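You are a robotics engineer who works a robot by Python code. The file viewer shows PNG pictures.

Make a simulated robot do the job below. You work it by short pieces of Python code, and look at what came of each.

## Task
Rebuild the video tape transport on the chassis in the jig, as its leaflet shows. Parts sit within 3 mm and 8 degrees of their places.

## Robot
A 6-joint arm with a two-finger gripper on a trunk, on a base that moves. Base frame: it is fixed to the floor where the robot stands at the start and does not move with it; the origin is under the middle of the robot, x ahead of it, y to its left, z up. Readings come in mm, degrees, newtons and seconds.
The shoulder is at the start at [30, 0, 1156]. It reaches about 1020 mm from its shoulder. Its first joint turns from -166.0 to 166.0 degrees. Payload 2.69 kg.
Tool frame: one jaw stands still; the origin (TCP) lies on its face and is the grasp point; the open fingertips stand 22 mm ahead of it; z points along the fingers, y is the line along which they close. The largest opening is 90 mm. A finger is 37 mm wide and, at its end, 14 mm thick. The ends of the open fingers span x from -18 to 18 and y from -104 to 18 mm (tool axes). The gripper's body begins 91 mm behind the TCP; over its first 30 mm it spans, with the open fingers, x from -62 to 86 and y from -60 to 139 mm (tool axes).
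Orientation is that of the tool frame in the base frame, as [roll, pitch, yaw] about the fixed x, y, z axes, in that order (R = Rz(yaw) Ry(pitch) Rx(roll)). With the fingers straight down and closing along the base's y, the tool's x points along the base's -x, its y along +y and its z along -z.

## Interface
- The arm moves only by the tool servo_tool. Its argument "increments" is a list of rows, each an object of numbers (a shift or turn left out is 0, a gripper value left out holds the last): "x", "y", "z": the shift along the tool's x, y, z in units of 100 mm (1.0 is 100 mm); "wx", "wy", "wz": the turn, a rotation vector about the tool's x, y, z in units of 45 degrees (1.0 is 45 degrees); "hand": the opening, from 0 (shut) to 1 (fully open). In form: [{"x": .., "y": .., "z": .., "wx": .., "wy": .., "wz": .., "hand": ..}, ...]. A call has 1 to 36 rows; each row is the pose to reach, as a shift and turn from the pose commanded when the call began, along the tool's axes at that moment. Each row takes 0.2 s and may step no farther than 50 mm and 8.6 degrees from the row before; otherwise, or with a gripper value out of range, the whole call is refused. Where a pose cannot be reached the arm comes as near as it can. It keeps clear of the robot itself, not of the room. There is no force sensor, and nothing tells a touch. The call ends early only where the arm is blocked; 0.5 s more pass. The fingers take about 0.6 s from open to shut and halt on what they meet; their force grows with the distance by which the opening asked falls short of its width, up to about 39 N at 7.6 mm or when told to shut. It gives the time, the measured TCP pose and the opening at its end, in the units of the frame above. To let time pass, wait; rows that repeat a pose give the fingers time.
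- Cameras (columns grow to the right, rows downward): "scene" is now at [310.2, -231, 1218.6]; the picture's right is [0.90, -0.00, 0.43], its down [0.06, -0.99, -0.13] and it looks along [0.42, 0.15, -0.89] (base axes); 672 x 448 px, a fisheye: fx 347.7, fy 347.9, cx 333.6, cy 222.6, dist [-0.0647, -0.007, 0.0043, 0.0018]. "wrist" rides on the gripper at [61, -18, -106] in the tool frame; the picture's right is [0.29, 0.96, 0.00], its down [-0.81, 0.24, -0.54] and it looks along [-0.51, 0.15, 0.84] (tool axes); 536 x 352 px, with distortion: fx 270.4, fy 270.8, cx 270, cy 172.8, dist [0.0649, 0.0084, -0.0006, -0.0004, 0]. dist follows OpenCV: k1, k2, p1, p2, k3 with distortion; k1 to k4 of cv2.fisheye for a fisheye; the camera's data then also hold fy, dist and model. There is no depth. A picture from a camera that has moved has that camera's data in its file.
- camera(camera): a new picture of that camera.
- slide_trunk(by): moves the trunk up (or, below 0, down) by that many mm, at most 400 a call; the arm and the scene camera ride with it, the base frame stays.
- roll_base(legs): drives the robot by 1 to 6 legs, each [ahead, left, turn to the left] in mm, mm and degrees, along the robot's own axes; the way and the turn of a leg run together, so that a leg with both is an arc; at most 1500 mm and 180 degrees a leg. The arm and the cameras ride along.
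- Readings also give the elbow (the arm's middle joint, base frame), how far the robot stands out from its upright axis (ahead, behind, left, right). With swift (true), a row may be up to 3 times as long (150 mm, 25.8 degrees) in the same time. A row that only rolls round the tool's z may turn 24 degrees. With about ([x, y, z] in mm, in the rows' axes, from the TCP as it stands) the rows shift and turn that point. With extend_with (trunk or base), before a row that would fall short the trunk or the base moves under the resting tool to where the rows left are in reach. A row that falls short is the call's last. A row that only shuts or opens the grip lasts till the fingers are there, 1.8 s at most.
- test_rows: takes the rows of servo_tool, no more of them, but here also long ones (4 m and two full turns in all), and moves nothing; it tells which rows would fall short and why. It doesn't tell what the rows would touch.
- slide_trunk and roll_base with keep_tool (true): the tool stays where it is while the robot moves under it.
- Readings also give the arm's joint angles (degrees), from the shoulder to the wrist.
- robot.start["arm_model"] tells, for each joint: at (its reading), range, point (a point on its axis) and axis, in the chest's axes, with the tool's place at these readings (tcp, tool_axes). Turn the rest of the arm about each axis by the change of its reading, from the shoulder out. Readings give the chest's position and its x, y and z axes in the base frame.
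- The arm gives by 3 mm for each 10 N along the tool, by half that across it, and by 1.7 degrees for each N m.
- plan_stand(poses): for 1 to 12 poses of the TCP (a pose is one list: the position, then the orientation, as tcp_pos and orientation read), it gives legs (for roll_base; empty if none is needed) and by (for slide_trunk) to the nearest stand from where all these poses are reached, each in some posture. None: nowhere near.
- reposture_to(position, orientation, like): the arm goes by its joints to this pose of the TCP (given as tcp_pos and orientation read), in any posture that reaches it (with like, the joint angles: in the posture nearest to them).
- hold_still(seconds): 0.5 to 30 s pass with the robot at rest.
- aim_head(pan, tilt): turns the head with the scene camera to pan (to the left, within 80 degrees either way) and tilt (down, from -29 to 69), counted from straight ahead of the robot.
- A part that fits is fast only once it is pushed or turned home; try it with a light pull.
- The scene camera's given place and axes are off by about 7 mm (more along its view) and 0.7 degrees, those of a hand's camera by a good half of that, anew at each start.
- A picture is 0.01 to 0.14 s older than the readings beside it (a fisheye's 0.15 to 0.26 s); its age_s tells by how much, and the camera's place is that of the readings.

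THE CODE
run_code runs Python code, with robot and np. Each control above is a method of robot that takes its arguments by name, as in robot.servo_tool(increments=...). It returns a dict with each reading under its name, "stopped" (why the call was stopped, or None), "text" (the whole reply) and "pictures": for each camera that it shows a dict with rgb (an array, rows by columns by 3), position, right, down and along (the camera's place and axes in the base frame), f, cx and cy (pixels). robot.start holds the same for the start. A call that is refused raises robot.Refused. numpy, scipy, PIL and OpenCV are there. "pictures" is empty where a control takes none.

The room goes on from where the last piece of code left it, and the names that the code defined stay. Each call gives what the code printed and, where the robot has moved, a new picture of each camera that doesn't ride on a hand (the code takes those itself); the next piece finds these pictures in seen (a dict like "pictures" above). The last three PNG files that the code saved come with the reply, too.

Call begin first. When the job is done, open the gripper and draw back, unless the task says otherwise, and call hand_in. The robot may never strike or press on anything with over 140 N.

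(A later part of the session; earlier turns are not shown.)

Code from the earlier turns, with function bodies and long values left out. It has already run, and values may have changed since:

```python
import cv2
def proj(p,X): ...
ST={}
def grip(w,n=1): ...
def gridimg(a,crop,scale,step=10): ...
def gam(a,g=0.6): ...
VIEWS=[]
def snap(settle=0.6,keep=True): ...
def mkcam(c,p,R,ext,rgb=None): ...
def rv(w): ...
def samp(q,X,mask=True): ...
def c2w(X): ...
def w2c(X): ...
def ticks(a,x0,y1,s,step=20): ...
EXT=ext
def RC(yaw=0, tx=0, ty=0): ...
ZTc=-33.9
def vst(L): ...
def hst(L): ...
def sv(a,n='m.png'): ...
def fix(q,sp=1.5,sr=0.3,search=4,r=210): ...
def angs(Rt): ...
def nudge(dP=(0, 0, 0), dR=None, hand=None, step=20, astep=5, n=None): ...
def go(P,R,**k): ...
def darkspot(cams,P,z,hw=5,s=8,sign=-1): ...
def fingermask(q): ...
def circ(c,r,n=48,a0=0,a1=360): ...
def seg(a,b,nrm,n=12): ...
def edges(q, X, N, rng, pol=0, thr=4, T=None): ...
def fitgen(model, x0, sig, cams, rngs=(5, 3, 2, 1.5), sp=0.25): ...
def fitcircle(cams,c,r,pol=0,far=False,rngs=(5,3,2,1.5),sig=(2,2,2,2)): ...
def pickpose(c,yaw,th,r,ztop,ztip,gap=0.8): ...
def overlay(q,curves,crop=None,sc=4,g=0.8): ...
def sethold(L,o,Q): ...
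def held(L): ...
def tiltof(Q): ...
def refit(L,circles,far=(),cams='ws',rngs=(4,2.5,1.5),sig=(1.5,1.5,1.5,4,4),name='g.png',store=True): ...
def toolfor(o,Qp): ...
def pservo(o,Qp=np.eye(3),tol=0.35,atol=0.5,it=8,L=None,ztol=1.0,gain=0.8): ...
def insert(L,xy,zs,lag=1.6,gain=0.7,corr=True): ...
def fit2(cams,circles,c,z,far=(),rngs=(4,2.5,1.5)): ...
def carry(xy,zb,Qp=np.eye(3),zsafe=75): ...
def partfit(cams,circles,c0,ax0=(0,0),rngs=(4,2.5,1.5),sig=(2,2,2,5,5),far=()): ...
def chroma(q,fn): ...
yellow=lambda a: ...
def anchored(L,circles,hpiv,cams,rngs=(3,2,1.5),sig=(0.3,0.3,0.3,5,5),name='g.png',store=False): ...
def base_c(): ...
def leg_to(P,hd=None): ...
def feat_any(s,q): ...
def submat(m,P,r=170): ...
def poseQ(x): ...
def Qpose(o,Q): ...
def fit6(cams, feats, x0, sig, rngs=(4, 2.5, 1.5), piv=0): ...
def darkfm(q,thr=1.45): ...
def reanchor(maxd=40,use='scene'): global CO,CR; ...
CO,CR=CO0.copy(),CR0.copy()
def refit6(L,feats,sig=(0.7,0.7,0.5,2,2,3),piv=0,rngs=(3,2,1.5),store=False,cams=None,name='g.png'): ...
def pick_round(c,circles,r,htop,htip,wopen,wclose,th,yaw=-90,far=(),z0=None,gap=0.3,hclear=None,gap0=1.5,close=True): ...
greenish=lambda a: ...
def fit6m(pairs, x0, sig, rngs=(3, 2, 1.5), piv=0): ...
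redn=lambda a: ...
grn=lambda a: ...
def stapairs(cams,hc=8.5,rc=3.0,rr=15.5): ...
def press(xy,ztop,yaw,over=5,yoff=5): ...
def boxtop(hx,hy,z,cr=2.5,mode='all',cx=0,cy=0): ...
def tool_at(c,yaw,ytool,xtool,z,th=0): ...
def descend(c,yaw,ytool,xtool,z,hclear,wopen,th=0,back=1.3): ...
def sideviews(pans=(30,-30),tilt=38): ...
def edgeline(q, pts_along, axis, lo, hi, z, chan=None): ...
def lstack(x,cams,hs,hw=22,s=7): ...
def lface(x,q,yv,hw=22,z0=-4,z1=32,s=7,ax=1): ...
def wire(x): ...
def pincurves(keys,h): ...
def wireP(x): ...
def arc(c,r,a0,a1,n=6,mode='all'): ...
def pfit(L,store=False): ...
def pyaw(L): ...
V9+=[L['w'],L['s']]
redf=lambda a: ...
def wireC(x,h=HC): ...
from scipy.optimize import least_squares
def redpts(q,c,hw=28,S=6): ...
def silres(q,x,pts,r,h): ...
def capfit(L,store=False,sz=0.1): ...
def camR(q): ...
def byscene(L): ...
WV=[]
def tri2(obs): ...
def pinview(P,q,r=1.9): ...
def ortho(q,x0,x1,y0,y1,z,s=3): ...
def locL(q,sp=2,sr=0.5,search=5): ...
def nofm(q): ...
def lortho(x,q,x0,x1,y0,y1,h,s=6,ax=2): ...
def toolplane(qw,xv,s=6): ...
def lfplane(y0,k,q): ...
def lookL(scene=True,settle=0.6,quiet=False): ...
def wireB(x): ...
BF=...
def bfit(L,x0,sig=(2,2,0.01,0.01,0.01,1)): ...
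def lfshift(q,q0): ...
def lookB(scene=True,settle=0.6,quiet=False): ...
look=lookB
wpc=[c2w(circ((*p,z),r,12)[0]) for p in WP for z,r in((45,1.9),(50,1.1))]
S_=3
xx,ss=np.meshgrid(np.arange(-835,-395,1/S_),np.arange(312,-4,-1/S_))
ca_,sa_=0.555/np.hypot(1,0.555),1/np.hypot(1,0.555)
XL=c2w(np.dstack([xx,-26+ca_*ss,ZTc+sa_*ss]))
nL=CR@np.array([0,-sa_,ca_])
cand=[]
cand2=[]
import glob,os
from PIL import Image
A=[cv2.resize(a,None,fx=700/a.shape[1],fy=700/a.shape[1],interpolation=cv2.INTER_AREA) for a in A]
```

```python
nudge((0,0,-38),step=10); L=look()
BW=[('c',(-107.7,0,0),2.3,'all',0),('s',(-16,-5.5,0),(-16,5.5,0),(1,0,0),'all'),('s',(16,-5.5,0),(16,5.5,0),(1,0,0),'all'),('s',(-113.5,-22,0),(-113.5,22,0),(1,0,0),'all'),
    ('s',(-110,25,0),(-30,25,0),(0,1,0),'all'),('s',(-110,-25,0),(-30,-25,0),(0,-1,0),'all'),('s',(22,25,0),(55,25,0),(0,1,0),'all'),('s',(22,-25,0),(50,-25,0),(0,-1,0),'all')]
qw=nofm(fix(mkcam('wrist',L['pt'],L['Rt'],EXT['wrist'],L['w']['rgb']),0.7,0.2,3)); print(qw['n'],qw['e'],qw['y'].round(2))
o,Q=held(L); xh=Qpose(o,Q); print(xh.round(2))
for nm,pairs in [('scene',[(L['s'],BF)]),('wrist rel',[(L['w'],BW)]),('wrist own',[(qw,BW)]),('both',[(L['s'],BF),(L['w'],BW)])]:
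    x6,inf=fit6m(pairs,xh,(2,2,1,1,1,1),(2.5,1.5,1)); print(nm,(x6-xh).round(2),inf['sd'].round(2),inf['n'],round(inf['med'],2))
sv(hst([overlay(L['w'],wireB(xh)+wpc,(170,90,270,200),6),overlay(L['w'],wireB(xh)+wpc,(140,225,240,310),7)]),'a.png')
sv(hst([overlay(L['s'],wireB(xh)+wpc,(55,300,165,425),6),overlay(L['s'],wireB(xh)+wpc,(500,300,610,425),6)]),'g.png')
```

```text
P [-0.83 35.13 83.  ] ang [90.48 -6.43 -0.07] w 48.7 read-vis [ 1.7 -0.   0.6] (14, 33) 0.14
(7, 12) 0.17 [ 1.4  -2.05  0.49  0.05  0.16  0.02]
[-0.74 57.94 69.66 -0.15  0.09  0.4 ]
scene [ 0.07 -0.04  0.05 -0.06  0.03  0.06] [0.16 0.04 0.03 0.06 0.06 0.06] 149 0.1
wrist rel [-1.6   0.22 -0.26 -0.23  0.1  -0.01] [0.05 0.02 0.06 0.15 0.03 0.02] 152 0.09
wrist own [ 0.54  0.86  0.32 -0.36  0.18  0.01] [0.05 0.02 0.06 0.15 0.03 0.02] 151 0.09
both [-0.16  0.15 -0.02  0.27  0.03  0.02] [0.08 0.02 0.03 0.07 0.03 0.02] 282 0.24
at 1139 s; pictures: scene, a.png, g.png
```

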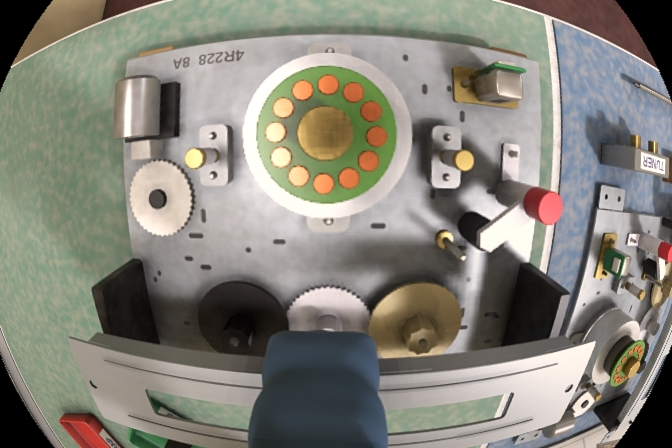

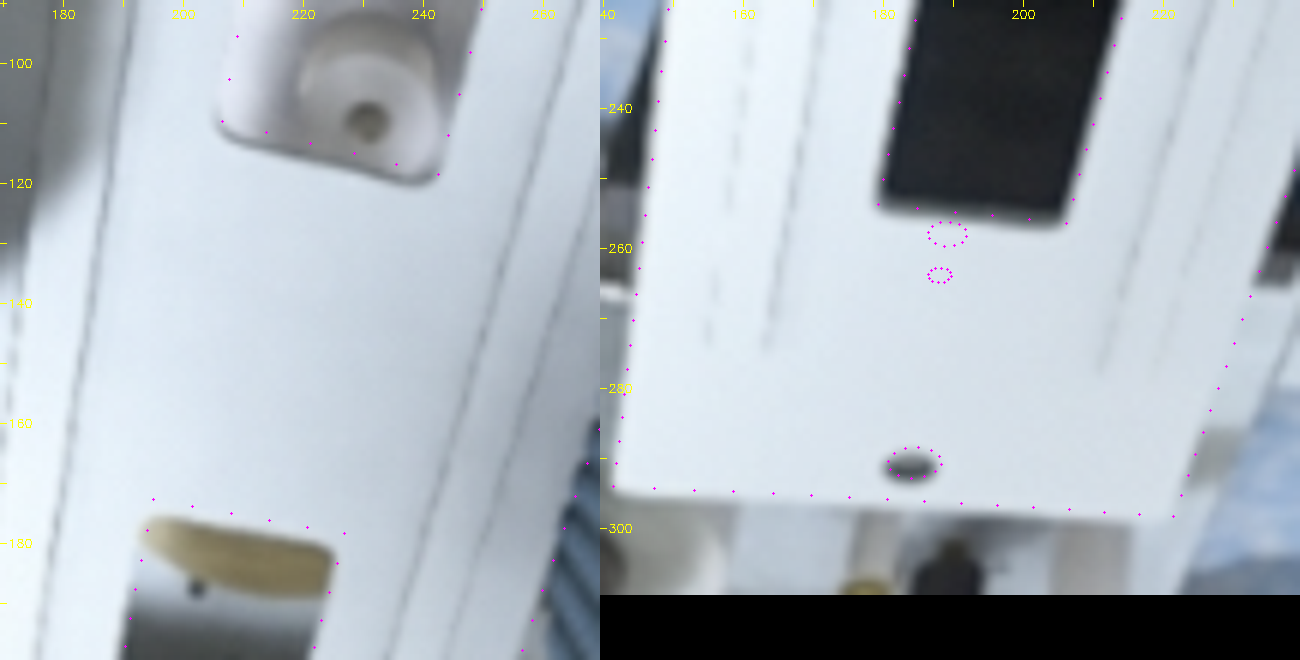

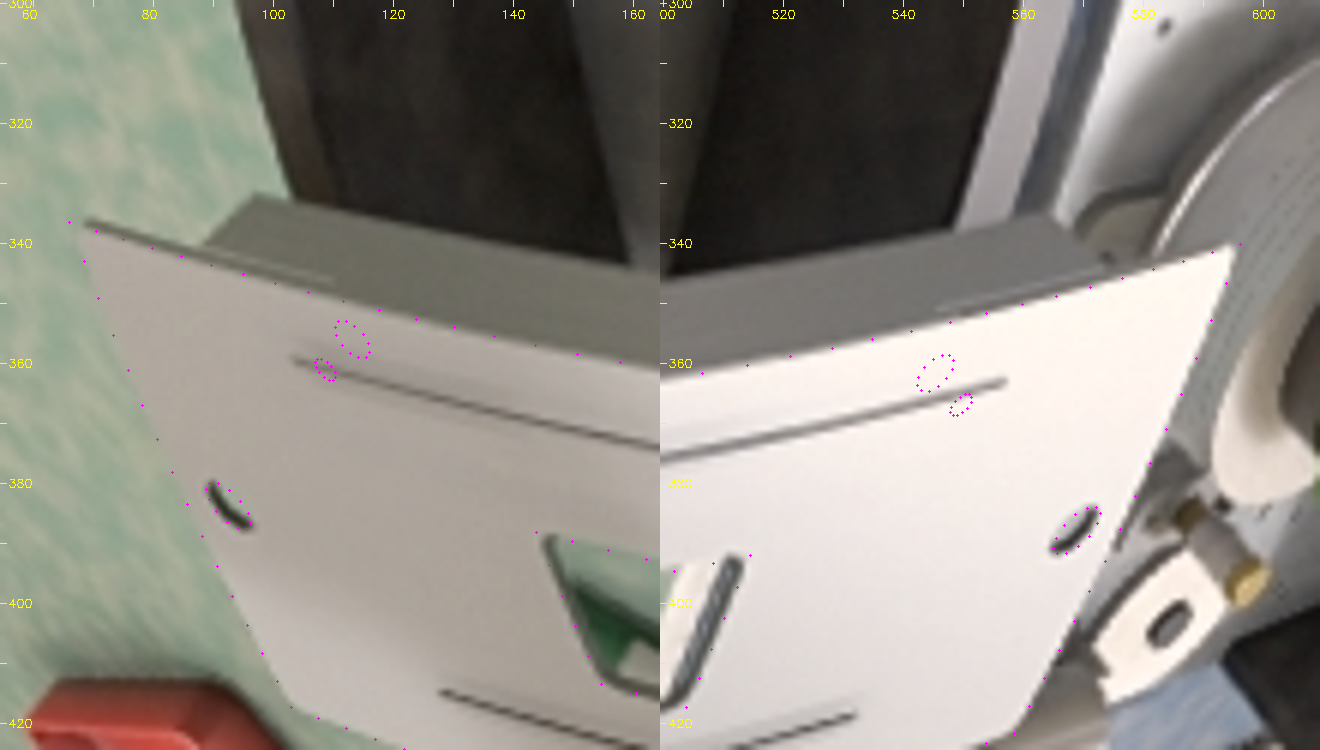

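```python
WC=[nofm(dict(w[1])) for w in WV]+[nofm(dict(V9[1])),nofm(dict(V9[3]))]
def wallf(y0=22.5,y1=92): return [('s',(-3,y0+3,0),(-3,y1-3,0),(-1,0,0),'far'),('s',(3,y0+3,0),(3,y1-3,0),(1,0,0),'far'),('s',(-2,y0,0),(2,y0,0),(0,-1,0),'all'),('s',(-2,y1,0),(2,y1,0),(0,1,0),'all')]
for sx,cams in((-1,WC[:3]+WC[6:]),(1,WC[3:6])):
    x_,inf=fit6(cams,wallf(),(108*sx,0,45,0,0,0),(1,2,2,.001,.001,.001),(3,2,1)); print(x_.round(2),inf['n'],inf['med'])
def wallstrip(q,sx,z=44.5):
    xx,yy=np.meshgrid(np.arange(108*sx-9,108*sx+9,1/10),np.arange(66,16,-1/10))
    a=gam(np.nan_to_num(samp(q,c2w(np.dstack([xx,yy,np.full_like(xx,z)])))).astype(np.uint8),0.5)
    for X in(-3,3): a[::6,int((X+9)*10)]=(255,0,255)
    for Y in(23,57.95): a[int((66-Y)*10),::6]=(255,0,255)
    return a
sv(vst([hst([wallstrip(q,-1) for q in WC[:3]+WC[6:]+[L['s'],qw]]),hst([wallstrip(q,1) for q in WC[3:6]+[L['s']]])]),'g.png')
```

```text
[-108.51   -1.16   46.03   -0.      0.      0.  ] 92 0.2820544605789146
[107.77  -0.45  45.84  -0.    -0.    -0.  ] 64 0.2343512070314147
at 1139 s; pictures: g.png
```

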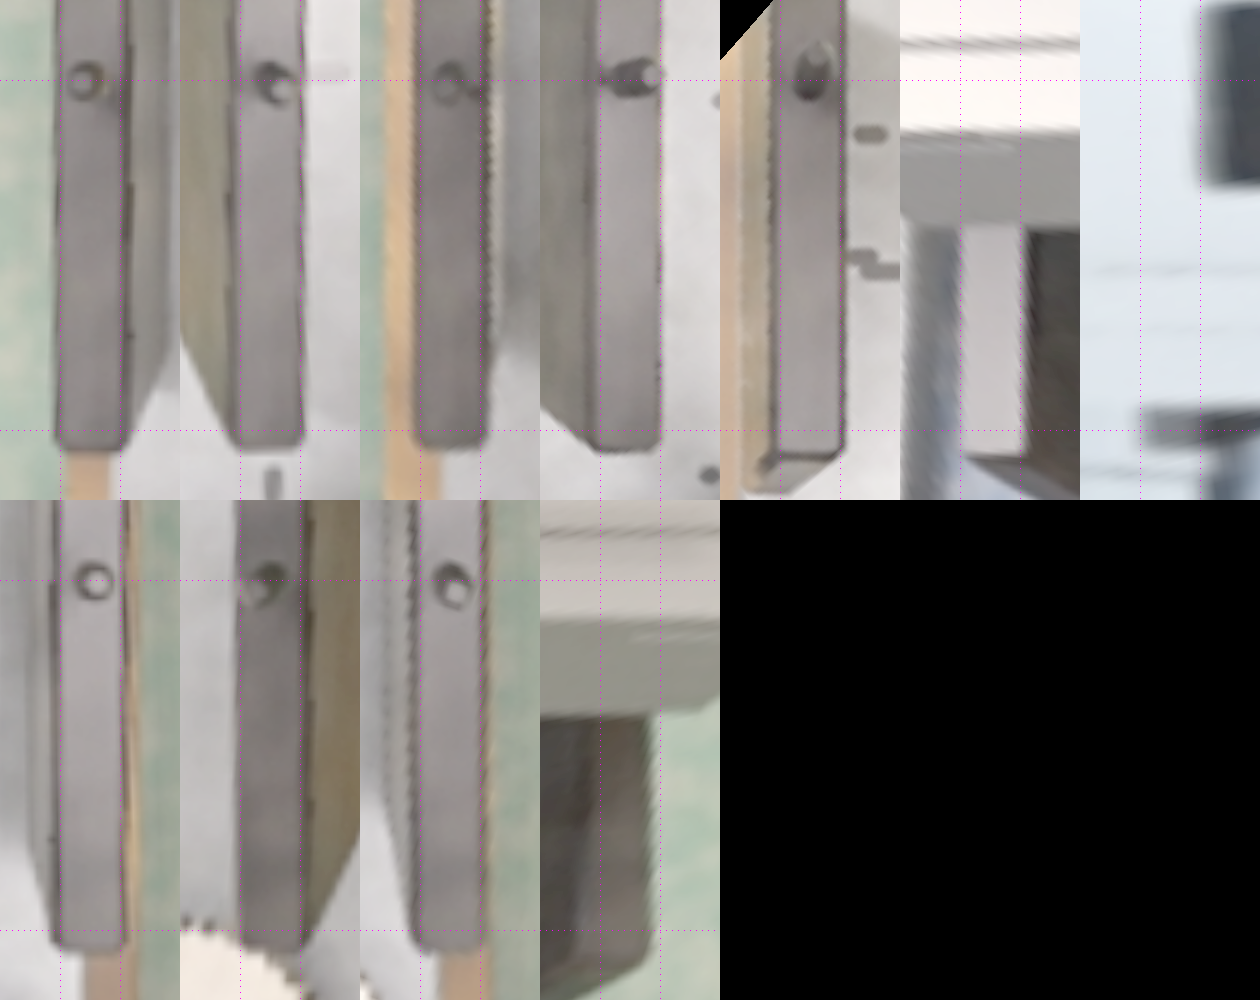

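```python
BT=np.array([-0.3,57.45])
def bpose(L):
    o,Q=held(L); x0=Qpose(o,Q)
    x6,inf=fit6([L['s']],BF,x0,(0.5,0.5,0.5,0.5,0.3,0.5),(2,1.5,1)); return x6,x6-x0,inf
def ends(x):
    return np.array([[-107.7,0,0],[107.7,0,0]])@poseQ(x).T+x[:3]-np.array([[-107.7+BT[0],BT[1],0],[107.7+BT[0],BT[1],0]])
def bservo(z,it=8,tol=0.35,L=None):
    L=L or look(quiet=True)
    for i in range(it+1):
        x,dx,inf=bpose(L); E=ends(x)
        print('  ends',E.round(2).tolist(),'tilt',x[3:].round(2),'inhand',dx.round(2),inf['n'],L['s']['n'])
        if (np.abs(E[:,:2]).max()<tol and abs(x[2]-z)<1 and abs(x[4])<0.3) or i==it: break
        dQ=poseQ(x).T if np.abs(x[3:]).max()>0.12 else np.eye(3)
        e=np.r_[BT,z]-x[:3]
        d=dQ@(L['P']-x[:3])+x[:3]-L['P']+e*(0.8 if np.linalg.norm(e)<2 else 1)
        nudge(d,CR@dQ@CR.T,step=5); L=look(quiet=True)
    return L,x
L,x=bservo(60,3,0.6)
L,x=bservo(54,8,0.35,L)
sv(hst([overlay(L['s'],wireB(x)+wpc,(55,300,165,425),6),overlay(L['s'],wireB(x)+wpc,(500,300,610,425),6)]),'g.png')
```

```text
ends [[-0.39, -0.41, 69.89], [-0.4, 1.33, 69.49]] tilt [-0.2   0.11  0.46] inhand [ 0.07 -0.02  0.04 -0.04  0.03  0.06] 170 (14, 32)
  ends [[-0.01, 0.16, 60.11], [-0.01, -0.71, 60.36]] tilt [ 0.13 -0.07 -0.23] inhand [ 0.11 -0.01  0.04 -0.04  0.06  0.08] 171 (14, 30)
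  ends [[-0.26, 0.18, 59.55], [-0.27, 1.21, 59.81]] tilt [ 0.08 -0.07  0.27] inhand [0.14 0.   0.03 0.   0.07 0.09] 165 (12, 31)
  ends [[-0.13, 1.06, 59.97], [-0.13, 0.21, 60.25]] tilt [-0.08 -0.07 -0.23] inhand [ 0.12 -0.02  0.05 -0.04  0.06  0.08] 167 (13, 32)
  ends [[-0.13, 1.06, 59.97], [-0.13, 0.21, 60.25]] tilt [-0.08 -0.07 -0.23] inhand [ 0.12 -0.02  0.05 -0.04  0.06  0.08] 167 (13, 32)
  ends [[0.63, 0.3, 54.56], [0.63, -0.59, 54.85]] tilt [-0.06 -0.08 -0.24] inhand [ 0.12  0.02 -0.   -0.03  0.05  0.08] 164 (13, 30)
  ends [[0.3, -0.73, 53.82], [0.3, 0.24, 54.24]] tilt [-0.2  -0.11  0.26] inhand [ 0.12 -0.    0.   -0.04  0.05  0.07] 161 (13, 25)
  ends [[0.31, -0.83, 54.4], [0.3, 0.04, 53.04]] tilt [0.18 0.36 0.23] inhand [ 0.05 -0.01  0.01 -0.06  0.02  0.05] 165 (12, 27)
  ends [[-0.58, -0.03, 53.89], [-0.59, -0.92, 54.37]] tilt [ 0.12 -0.13 -0.24] inhand [ 0.12  0.01  0.   -0.04  0.05  0.07] 165 (14, 25)
  ends [[0.32, 0.82, 53.32], [0.32, -0.08, 53.82]] tilt [ 0.12 -0.13 -0.24] inhand [ 0.12  0.01 -0.   -0.04  0.05  0.07] 164 (13, 29)
  ends [[-0.04, -0.33, 54.12], [-0.05, 0.55, 54.7]] tilt [-0.04 -0.16  0.24] inhand [ 0.07 -0.01  0.01 -0.07  0.02  0.05] 167 (12, 24)
  ends [[-0.06, -0.4, 54.36], [-0.06, 0.45, 53.18]] tilt [-0.14  0.31  0.23] inhand [ 0.05 -0.01  0.01 -0.06  0.02  0.05] 165 (13, 10)
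  ends [[0.15, 0.24, 53.18], [0.14, -0.72, 53.93]] tilt [-0.23 -0.2  -0.26] inhand [ 0.06  0.01 -0.01 -0.05  0.02  0.05] 159 (13, 6)
at 1153 s; pictures: scene, g.png
```

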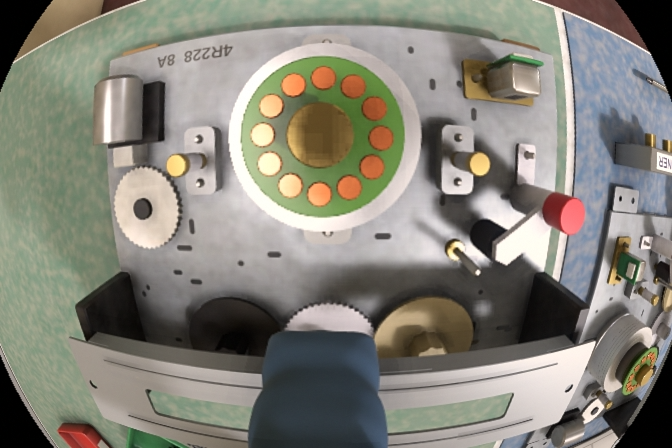

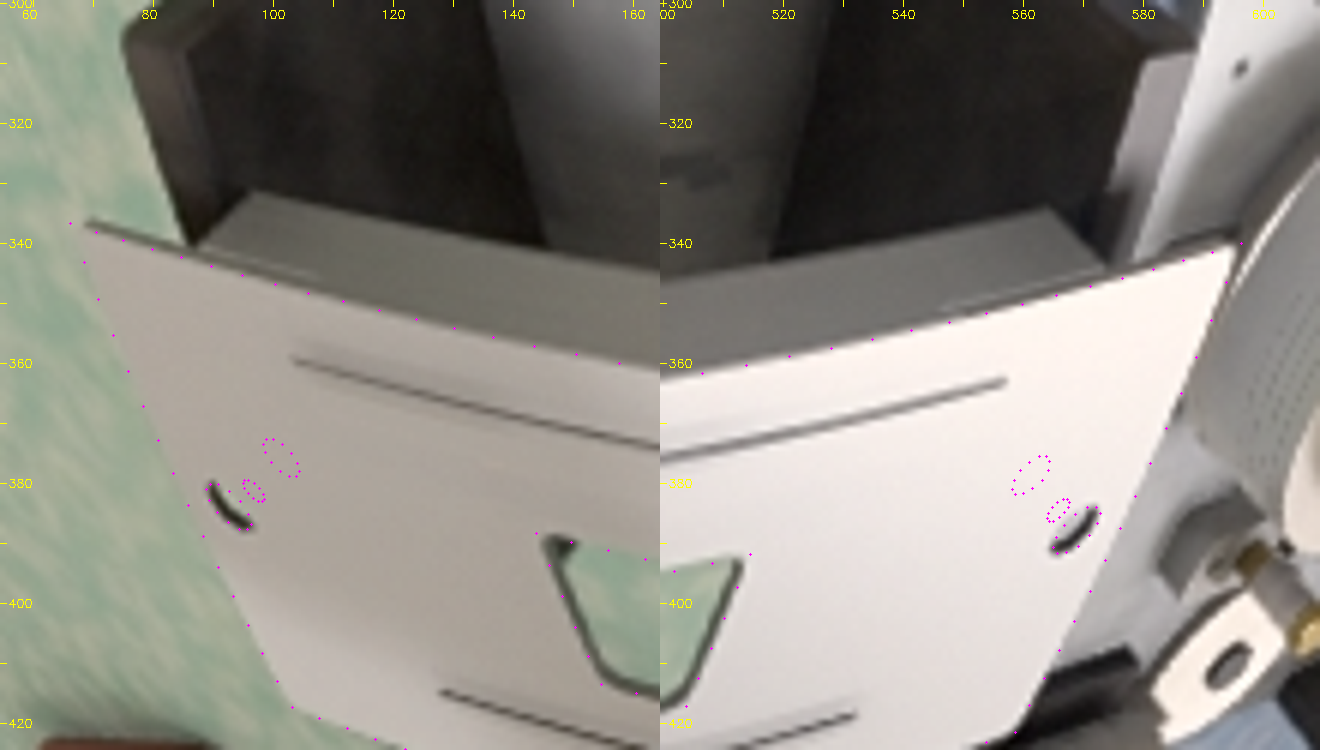

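```python
zc=x[2]; ims=[]
for z in [52,50.5,49,47.5,46,45]:
    e=BT-x[:2]
    nudge((*(e*0.7),z-zc),step=2); zc=z; L=look(quiet=True); x,dx,inf=bpose(L); E=ends(x)
    print(z,'ends',E.round(2).tolist(),'tilt',x[3:].round(2),'inhand',dx.round(2),L['width'],L['s']['n'])
    ims.append(L['s']['rgb'])
    if E[:,2].max()-z>2.0: print('held up'); break
sv(vst([hst([gridimg(gam(a,0.7),(80,370,110,400),7) for a in ims]),hst([gridimg(gam(a,0.7),(555,372,585,402),7) for a in ims])]),'a.png')
sv(hst([overlay(L['s'],wireB(x)+wpc,(55,300,165,425),6),overlay(L['s'],wireB(x)+wpc,(500,300,610,425),6)]),'g.png')
```

```text
52 ends [[0.07, 0.23, 51.51], [0.06, -0.77, 52.3]] tilt [-0.34 -0.21 -0.27] inhand [ 0.05  0.   -0.01 -0.08  0.01  0.05] 48.7 (12, 10)
50.5 ends [[-0.14, 0.14, 49.85], [-0.15, -0.66, 50.73]] tilt [-0.3  -0.24 -0.22] inhand [-0.03  0.02 -0.04 -0.08 -0.    0.03] 48.7 (12, 22)
49 ends [[-0.26, 0.65, 49.03], [-0.26, -0.18, 49.64]] tilt [-0.31 -0.16 -0.22] inhand [ 0.04 -0.   -0.04 -0.13  0.03  0.05] 48.7 (12, 28)
47.5 ends [[0.28, 0.85, 47.19], [0.27, -0.53, 48.36]] tilt [-0.18 -0.31 -0.37] inhand [-0.38  0.04 -0.01  0.01 -0.12 -0.05] 48.7 (11, 29)
46 ends [[-0.01, 0.69, 46.15], [-0.01, -0.43, 46.13]] tilt [ 0.05  0.01 -0.3 ] inhand [-0.1   0.03 -0.02  0.06  0.04  0.  ] 49.4 (12, 29)
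45 ends [[0.08, 0.6, 46.23], [0.07, -0.4, 46.11]] tilt [ 0.08  0.03 -0.26] inhand [-0.02 -0.   -0.08  0.09  0.12  0.04] 48.6 (11, 29)
at 1160 s; pictures: scene, a.png, g.png
```

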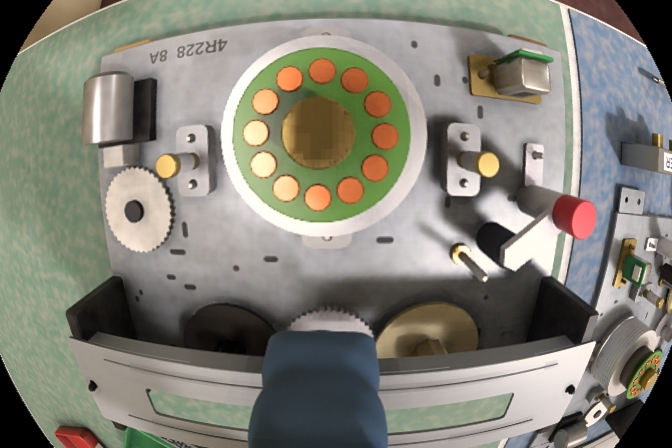

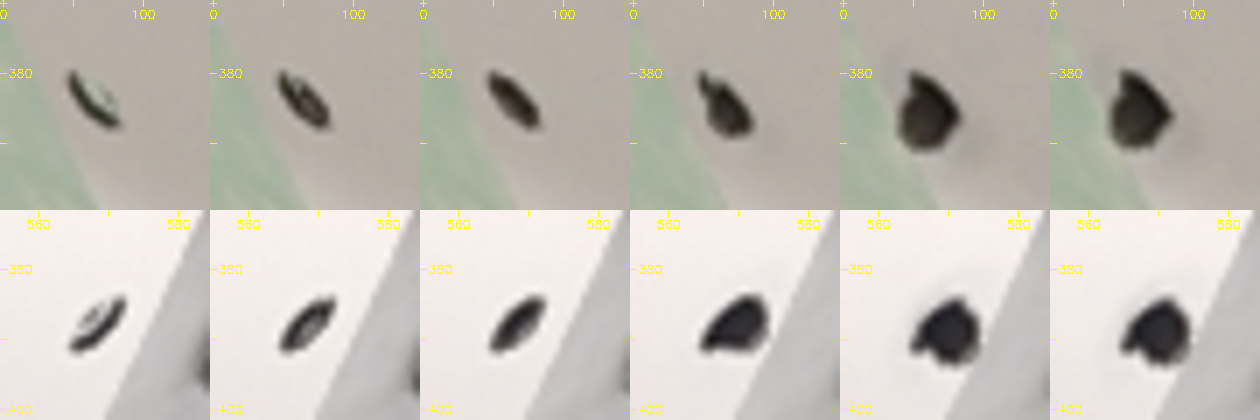

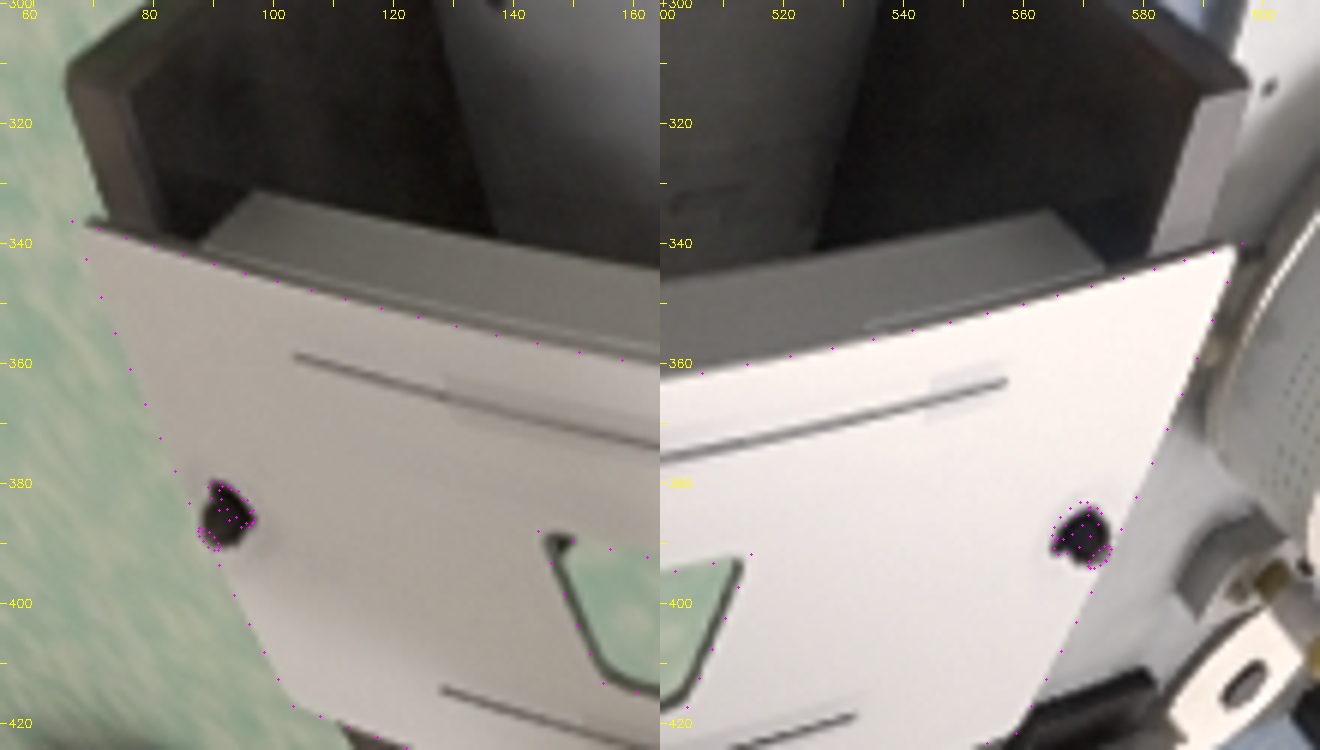

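```python
nudge((0,0,-1.5),step=1); L=look(quiet=True); x,dx,inf=bpose(L); print(ends(x).round(2).tolist())
nudge((0,0,2.3),step=1); grip(58); nudge((0,-2.8,0.5),step=1.5); L=look()
nudge((0,0,20),step=5); nudge((0,0,50),step=20); L=look()
x6,inf=fit6([L['s']],BF,np.r_[0,57.9,46.1,0,0,0],(1,1,1,1,1,1),(2.5,1.5,1)); print(x6.round(2),inf['n'],inf['med'])
FV=[L['s']]
go(np.array([0,110,150.]),RC(90)); L=look(); FV.append(L['s'])
x6,inf=fit6([L['s']],BF,np.r_[0,57.9,46.1,0,0,0],(1,1,1,1,1,1),(2.5,1.5,1)); print(x6.round(2),inf['n'],inf['med'])
sv(cv2.resize(L['s']['rgb'][::-1,::-1],None,fx=2,fy=2,interpolation=cv2.INTER_CUBIC),'g.png')
```

```text
[[0.05, 0.61, 46.2], [0.05, -0.38, 46.13]]
P [-0.79 32.26 60.36] ang [89.77 -6.46  0.15] w 58.1 read-vis [ 1.8  0.3 -0.7] (11, 23) 0.13
P [ -0.34  31.35 128.65] ang [89.77 -6.45  0.13] w 58.1 read-vis [ 2.2 -0.2  0.5] (14, 62) 0.13
[-0.64 57.38 46.75 -0.11 -0.22 -0.46] 180 0.1307718797611877
P [ -3.78 109.94 151.31] ang [90.06  0.17 -0.05] w 58.1 read-vis [2.4 0.3 1.2] (8, 135) 0.13
[-0.47 57.84 46.7   0.14 -0.07 -0.24] 210 0.17105010949628766
at 1169 s; pictures: scene, g.png
```

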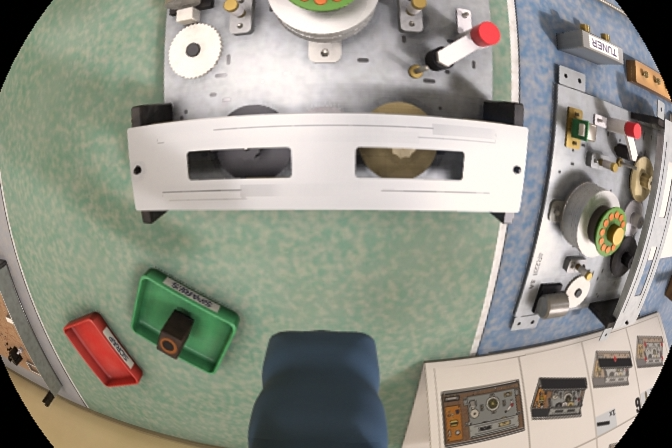

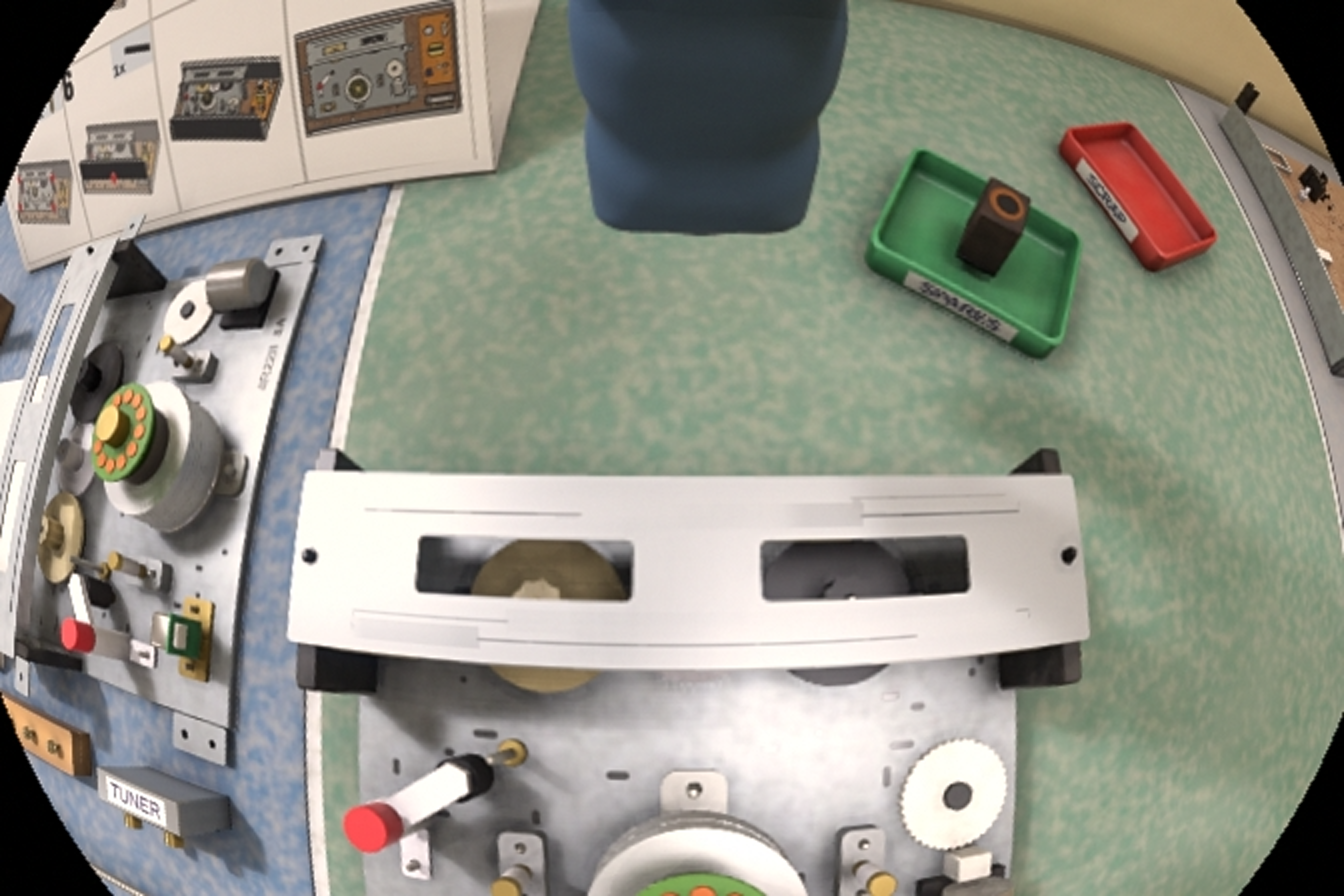

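```python
FA=[]; FB=[]
for P_ in [(0,30,150),(70,0,140),(-70,0,140),(0,90,120)]:
    go(np.array(P_,float),RC(90)); L=look(); FA.append(L['s'])
for P_ in [(-150,140,150),(-200,150,140),(-260,130,140),(-180,60,140)]:
    go(np.array(P_,float),RC(90)); L=look(); FB.append(L['s'])
sv(vst([hst([q['rgb'] for q in FA[:2]]),hst([q['rgb'] for q in FB[1:3]])]),'g.png')
```

```text
P [ -3.01  30.5  150.98] ang [90.05 -0.31 -0.03] w 58.1 read-vis [0.9 0.5 0.6] (13, 70) 0.15
P [ 69.27  -0.39 138.14] ang [90.06 -0.35 -0.03] w 58.1 read-vis [ 2.3 -0.4  1.5] (13, 151) 0.2
P [-73.18   0.39 136.32] ang [89.96  0.04  0.14] w 58.1 read-vis [2.5 0.1 0.2] (14, 20) 0.1
P [ -1.42  89.26 121.1 ] ang [89.97  0.13  0.01] w 58.1 read-vis [ 2.3 -0.6  1.3] (13, 94) 0.21
P [-151.33  143.74  148.81] ang [89.96 -0.05 -0.15] w 58.1 read-vis [ 2.1 -0.2 -0.5] (11, 128) 0.09
P [-201.97  150.2   139.98] ang [89.96 -0.05 -0.11] w 58.1 read-vis [2.2 0.8 0.1] (10, 98) 0.1
P [-260.52  126.95  141.09] ang [90.15 -0.39 -0.16] w 58.1 read-vis [1.2 1.3 0.3] (0, 38) 0.09
P [-181.69   57.89  139.8 ] ang [90.47  0.15 -0.12] w 58.1 read-vis [ 1.6  1.2 -0.7] (16, 41) 0.09
at 1183 s; pictures: scene, g.png
```

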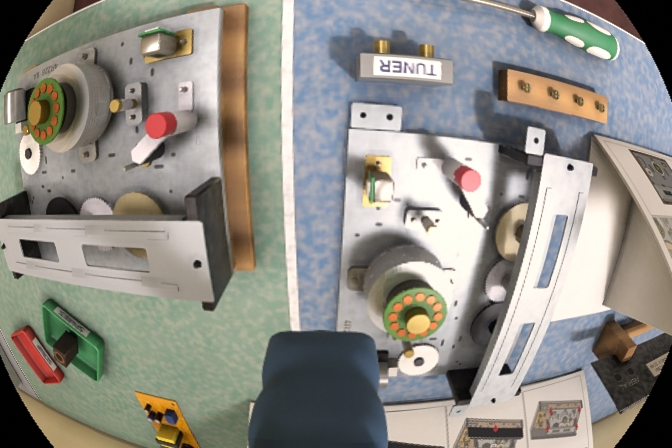

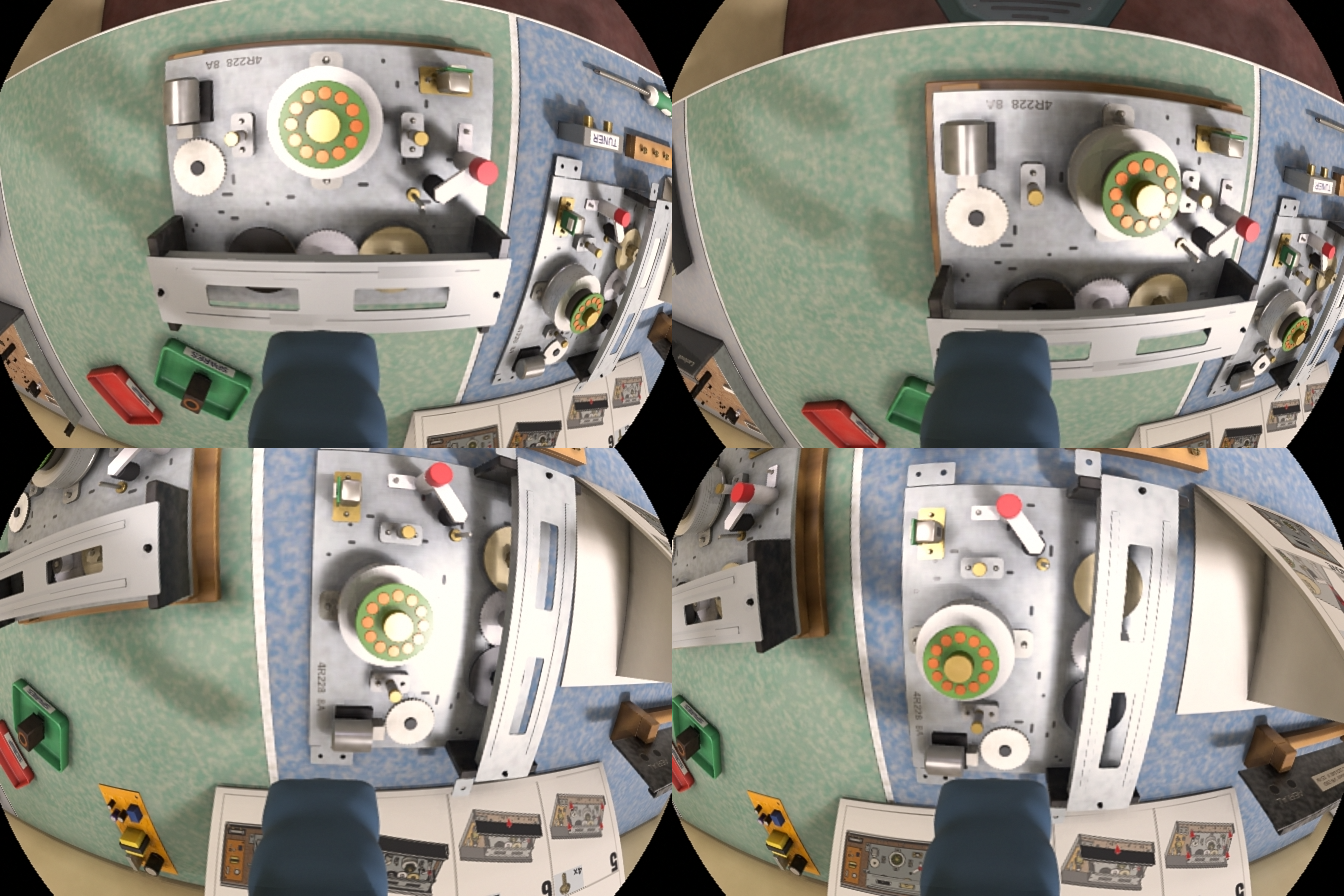

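```python
def tri3(obs,x0):
    s=least_squares(lambda X:np.concatenate([proj(q,c2w(X))-np.array(u) for q,u in obs]),x0); return s.x
p1=tri3([(FB[1],(553,29)),(FB[2],(470,42)),(FB[3],(570,167))],[-330,0,20.]); p2=tri3([(FB[1],(505,326)),(FB[2],(428,356)),(FB[3],(496,399))],[-330,200,20.])
x0=np.r_[(p1+p2)/2-[0,0,2],0,0,np.degrees(np.arctan2(*(p2-p1)[[1,0]]))]
xf,inf=fit6(FB,BF,x0,(2,2,2,.3,.3,1),(3,2,1)); print('ref bridge',xf.round(2),inf['n'],inf['med'])
xm,inf=fit6([FA[0],FA[3]]+FV+[FB[3]],BF,np.r_[0,57.9,46.2,0,0,0],(2,2,2,.3,.3,1),(3,2,1)); print('my bridge',xm.round(2),inf['n'],inf['med'])
def deck(xb):
    Q=rv([0,0,xb[5]]); return np.r_[xb[:3]-Q@np.array([0,57.9,46.3]),0,0,xb[5]]
DF,DM=deck(xf),deck(xm)
grn=lambda a:a[...,1]/(a[...,2]+a[...,1]+1)*300
for nm,loc,r,mode,fn in [('stator disc',(0,-42.1,47),22,'far',grn),('stator boss',(0,-42.1,60),8,'far',None),('drum top',(0,-42.1,33),31,'far',None),('cap',(-90.2,-18,42.5),6.9,'far',redf),('guide L',(-52.1,-34.1,32),4,'far',None),('guide R',(52.1,-34.1,32),4,'far',None)]:
    out=[]
    for D,cams in((DF,FB),(DM,FA+[FB[3]])):
        Q=poseQ(D); cs=[nofm(chroma(q,fn)) if fn else q for q in cams]
        x_,inf=fit6(cs,[('c',(0,0,0),r,mode,0)],np.r_[D[:3]+Q@np.array(loc),0,0,0],(2,2,3,.001,.001,.001),(3,2,1.2))
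        out.append(((Q.T@(x_[:3]-D[:3])).round(1).tolist(),inf['n'],round(inf['med'],2)))
    print(nm,'ref',out[0],'mine',out[1])
def vface(D,q,c,hw=42,z1=68,s=5):
    Q=poseQ(D); C=D[:3]+Q@np.array([c[0],c[1],0]); d=w2c(q['position'])-C; d[2]=0; d/=np.linalg.norm(d); u=np.cross([0,0,1],d)
    uu,zz=np.meshgrid(np.arange(-hw,hw,1/s),np.arange(z1+25,-25,-1/s))
    return ticks(np.nan_to_num(samp(q,c2w(C+uu[...,None]*u+zz[...,None]*np.array([0,0,1.])))).astype(np.uint8),-hw,z1+25,s,10)
sv(hst([vface(DF,FA[3],(0,-42.1)),vface(DM,FB[2],(0,-42.1)),vface(DM,FB[3],(0,-42.1))]),'g.png')
```

```text
ref bridge [-336.5   110.22   19.27    0.16    0.16   87.62] 797 0.2704024407747631
my bridge [-0.89 57.68 46.53  0.09 -0.33 -0.4 ] 948 0.22793715908472287
stator disc ref ([0.2, -41.6, 50.5], 156, 0.33) mine ([1.7, -41.4, 49.9], 243, 0.32)
stator boss ref ([0.1, -41.6, 60.7], 54, 0.31) mine ([1.7, -41.5, 59.7], 72, 0.42)
drum top ref ([0.3, -41.7, 33.2], 159, 0.36) mine ([1.7, -41.7, 33.1], 271, 0.23)
cap ref ([-89.2, -17.8, 43.4], 65, 0.24) mine ([-88.5, -18.7, 42.6], 79, 0.25)
guide L ref ([-51.6, -33.6, 31.4], 51, 0.3) mine ([-51.2, -34.2, 31.6], 77, 0.25)
guide R ref ([51.5, -33.7, 32.6], 54, 0.26) mine ([53.3, -33.7, 31.7], 79, 0.2)
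at 1183 s; pictures: g.png
```

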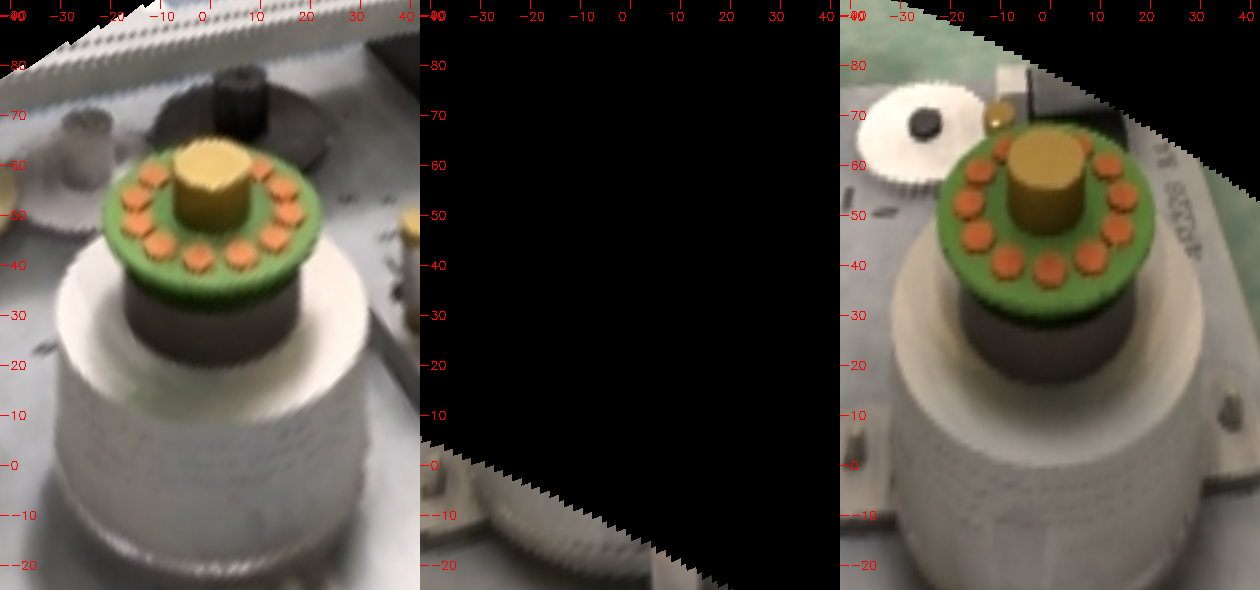

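```python
D0=np.zeros(6)
def top(D,cams,c,h,hw=26,s=8):
    x=D.copy(); x[:3]=D[:3]+poseQ(D)@np.array([c[0],c[1],0]); return lstack(x,cams,[h],hw,s)
def phase(D,cams,h=51):
    Q=poseQ(D); a=np.radians(np.arange(360)); X=np.c_[16*np.cos(a),16*np.sin(a)-42,np.full(360,h)]@Q.T+D[:3]
    v=np.nanmedian([samp(q,c2w(X[None]))[0] for q in cams],0); g=v[:,0]/v.sum(1); F=np.fft.rfft(g-g.mean()); k=np.argmax(abs(F[5:20]))+5
    return k,round(-np.degrees(np.angle(F[k]))/k,1)
print(phase(DF,FB),phase(D0,FA))
sv(hst([top(DF,FB,(0,-42),51),top(D0,FA,(0,-42),51)]),'g.png')
```

```text
(np.int64(12), np.float64(1.8)) (np.int64(12), np.float64(-2.3))
at 1183 s; pictures: g.png
```

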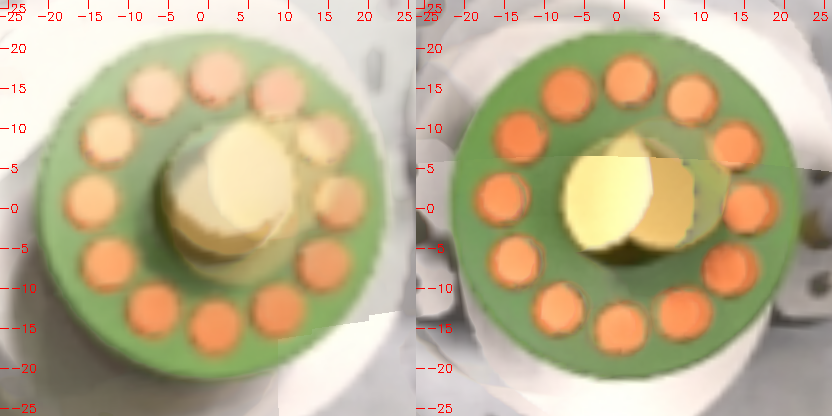

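```python
go(np.array([-100,20,260.]),RC(90)); grip(90)
go(np.array([0,-20,300.]),RC(0)); go(np.array([0,-110,300.]),RC(-90))
v=snap(); print(ST['w'],w2c(ST['p']))
sv(cv2.resize(v['scene']['rgb'][:240],None,fx=2.2,fy=2.2,interpolation=cv2.INTER_CUBIC),'g.png')
```

```text
89.8 [  -1.301 -110.692  299.066]
at 1192 s; pictures: scene, g.png
```

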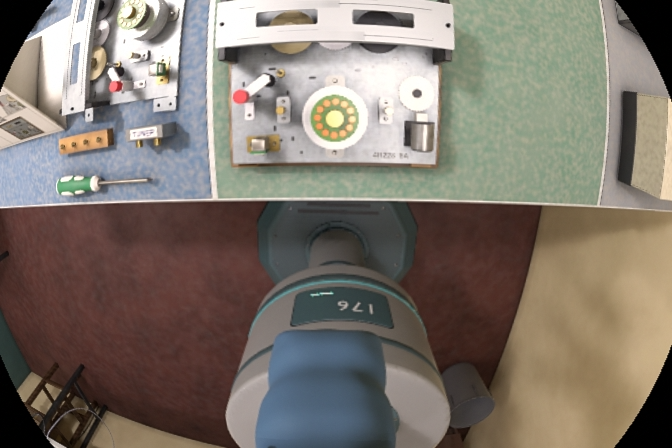

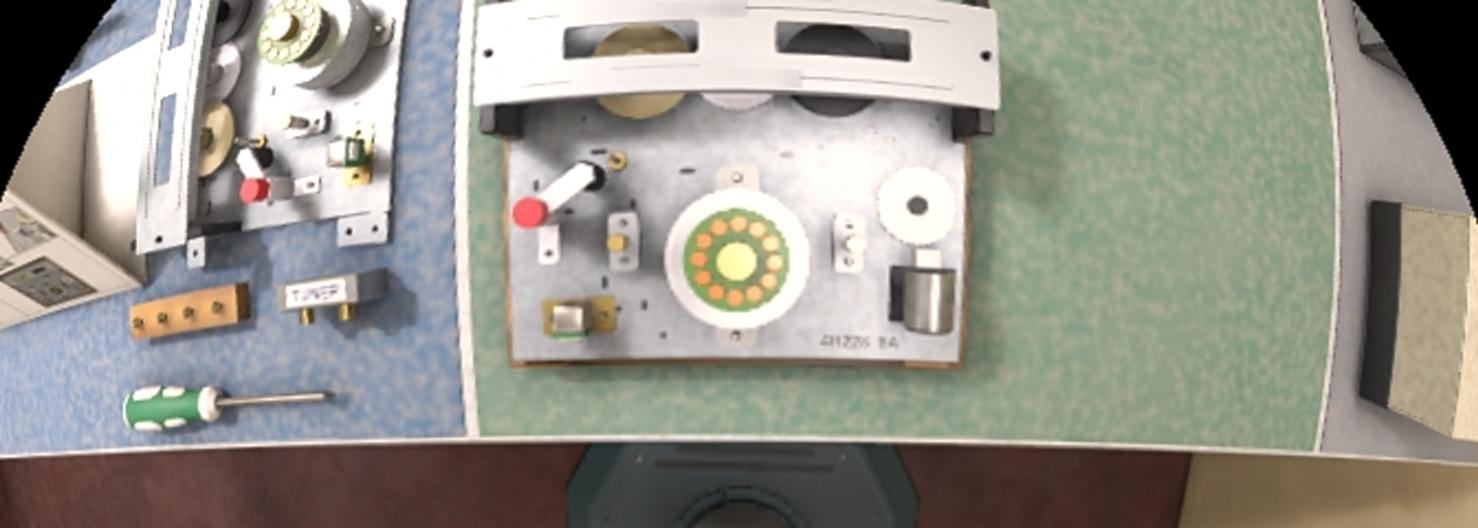

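Request:
hand_in()

```text
Handed in.
```

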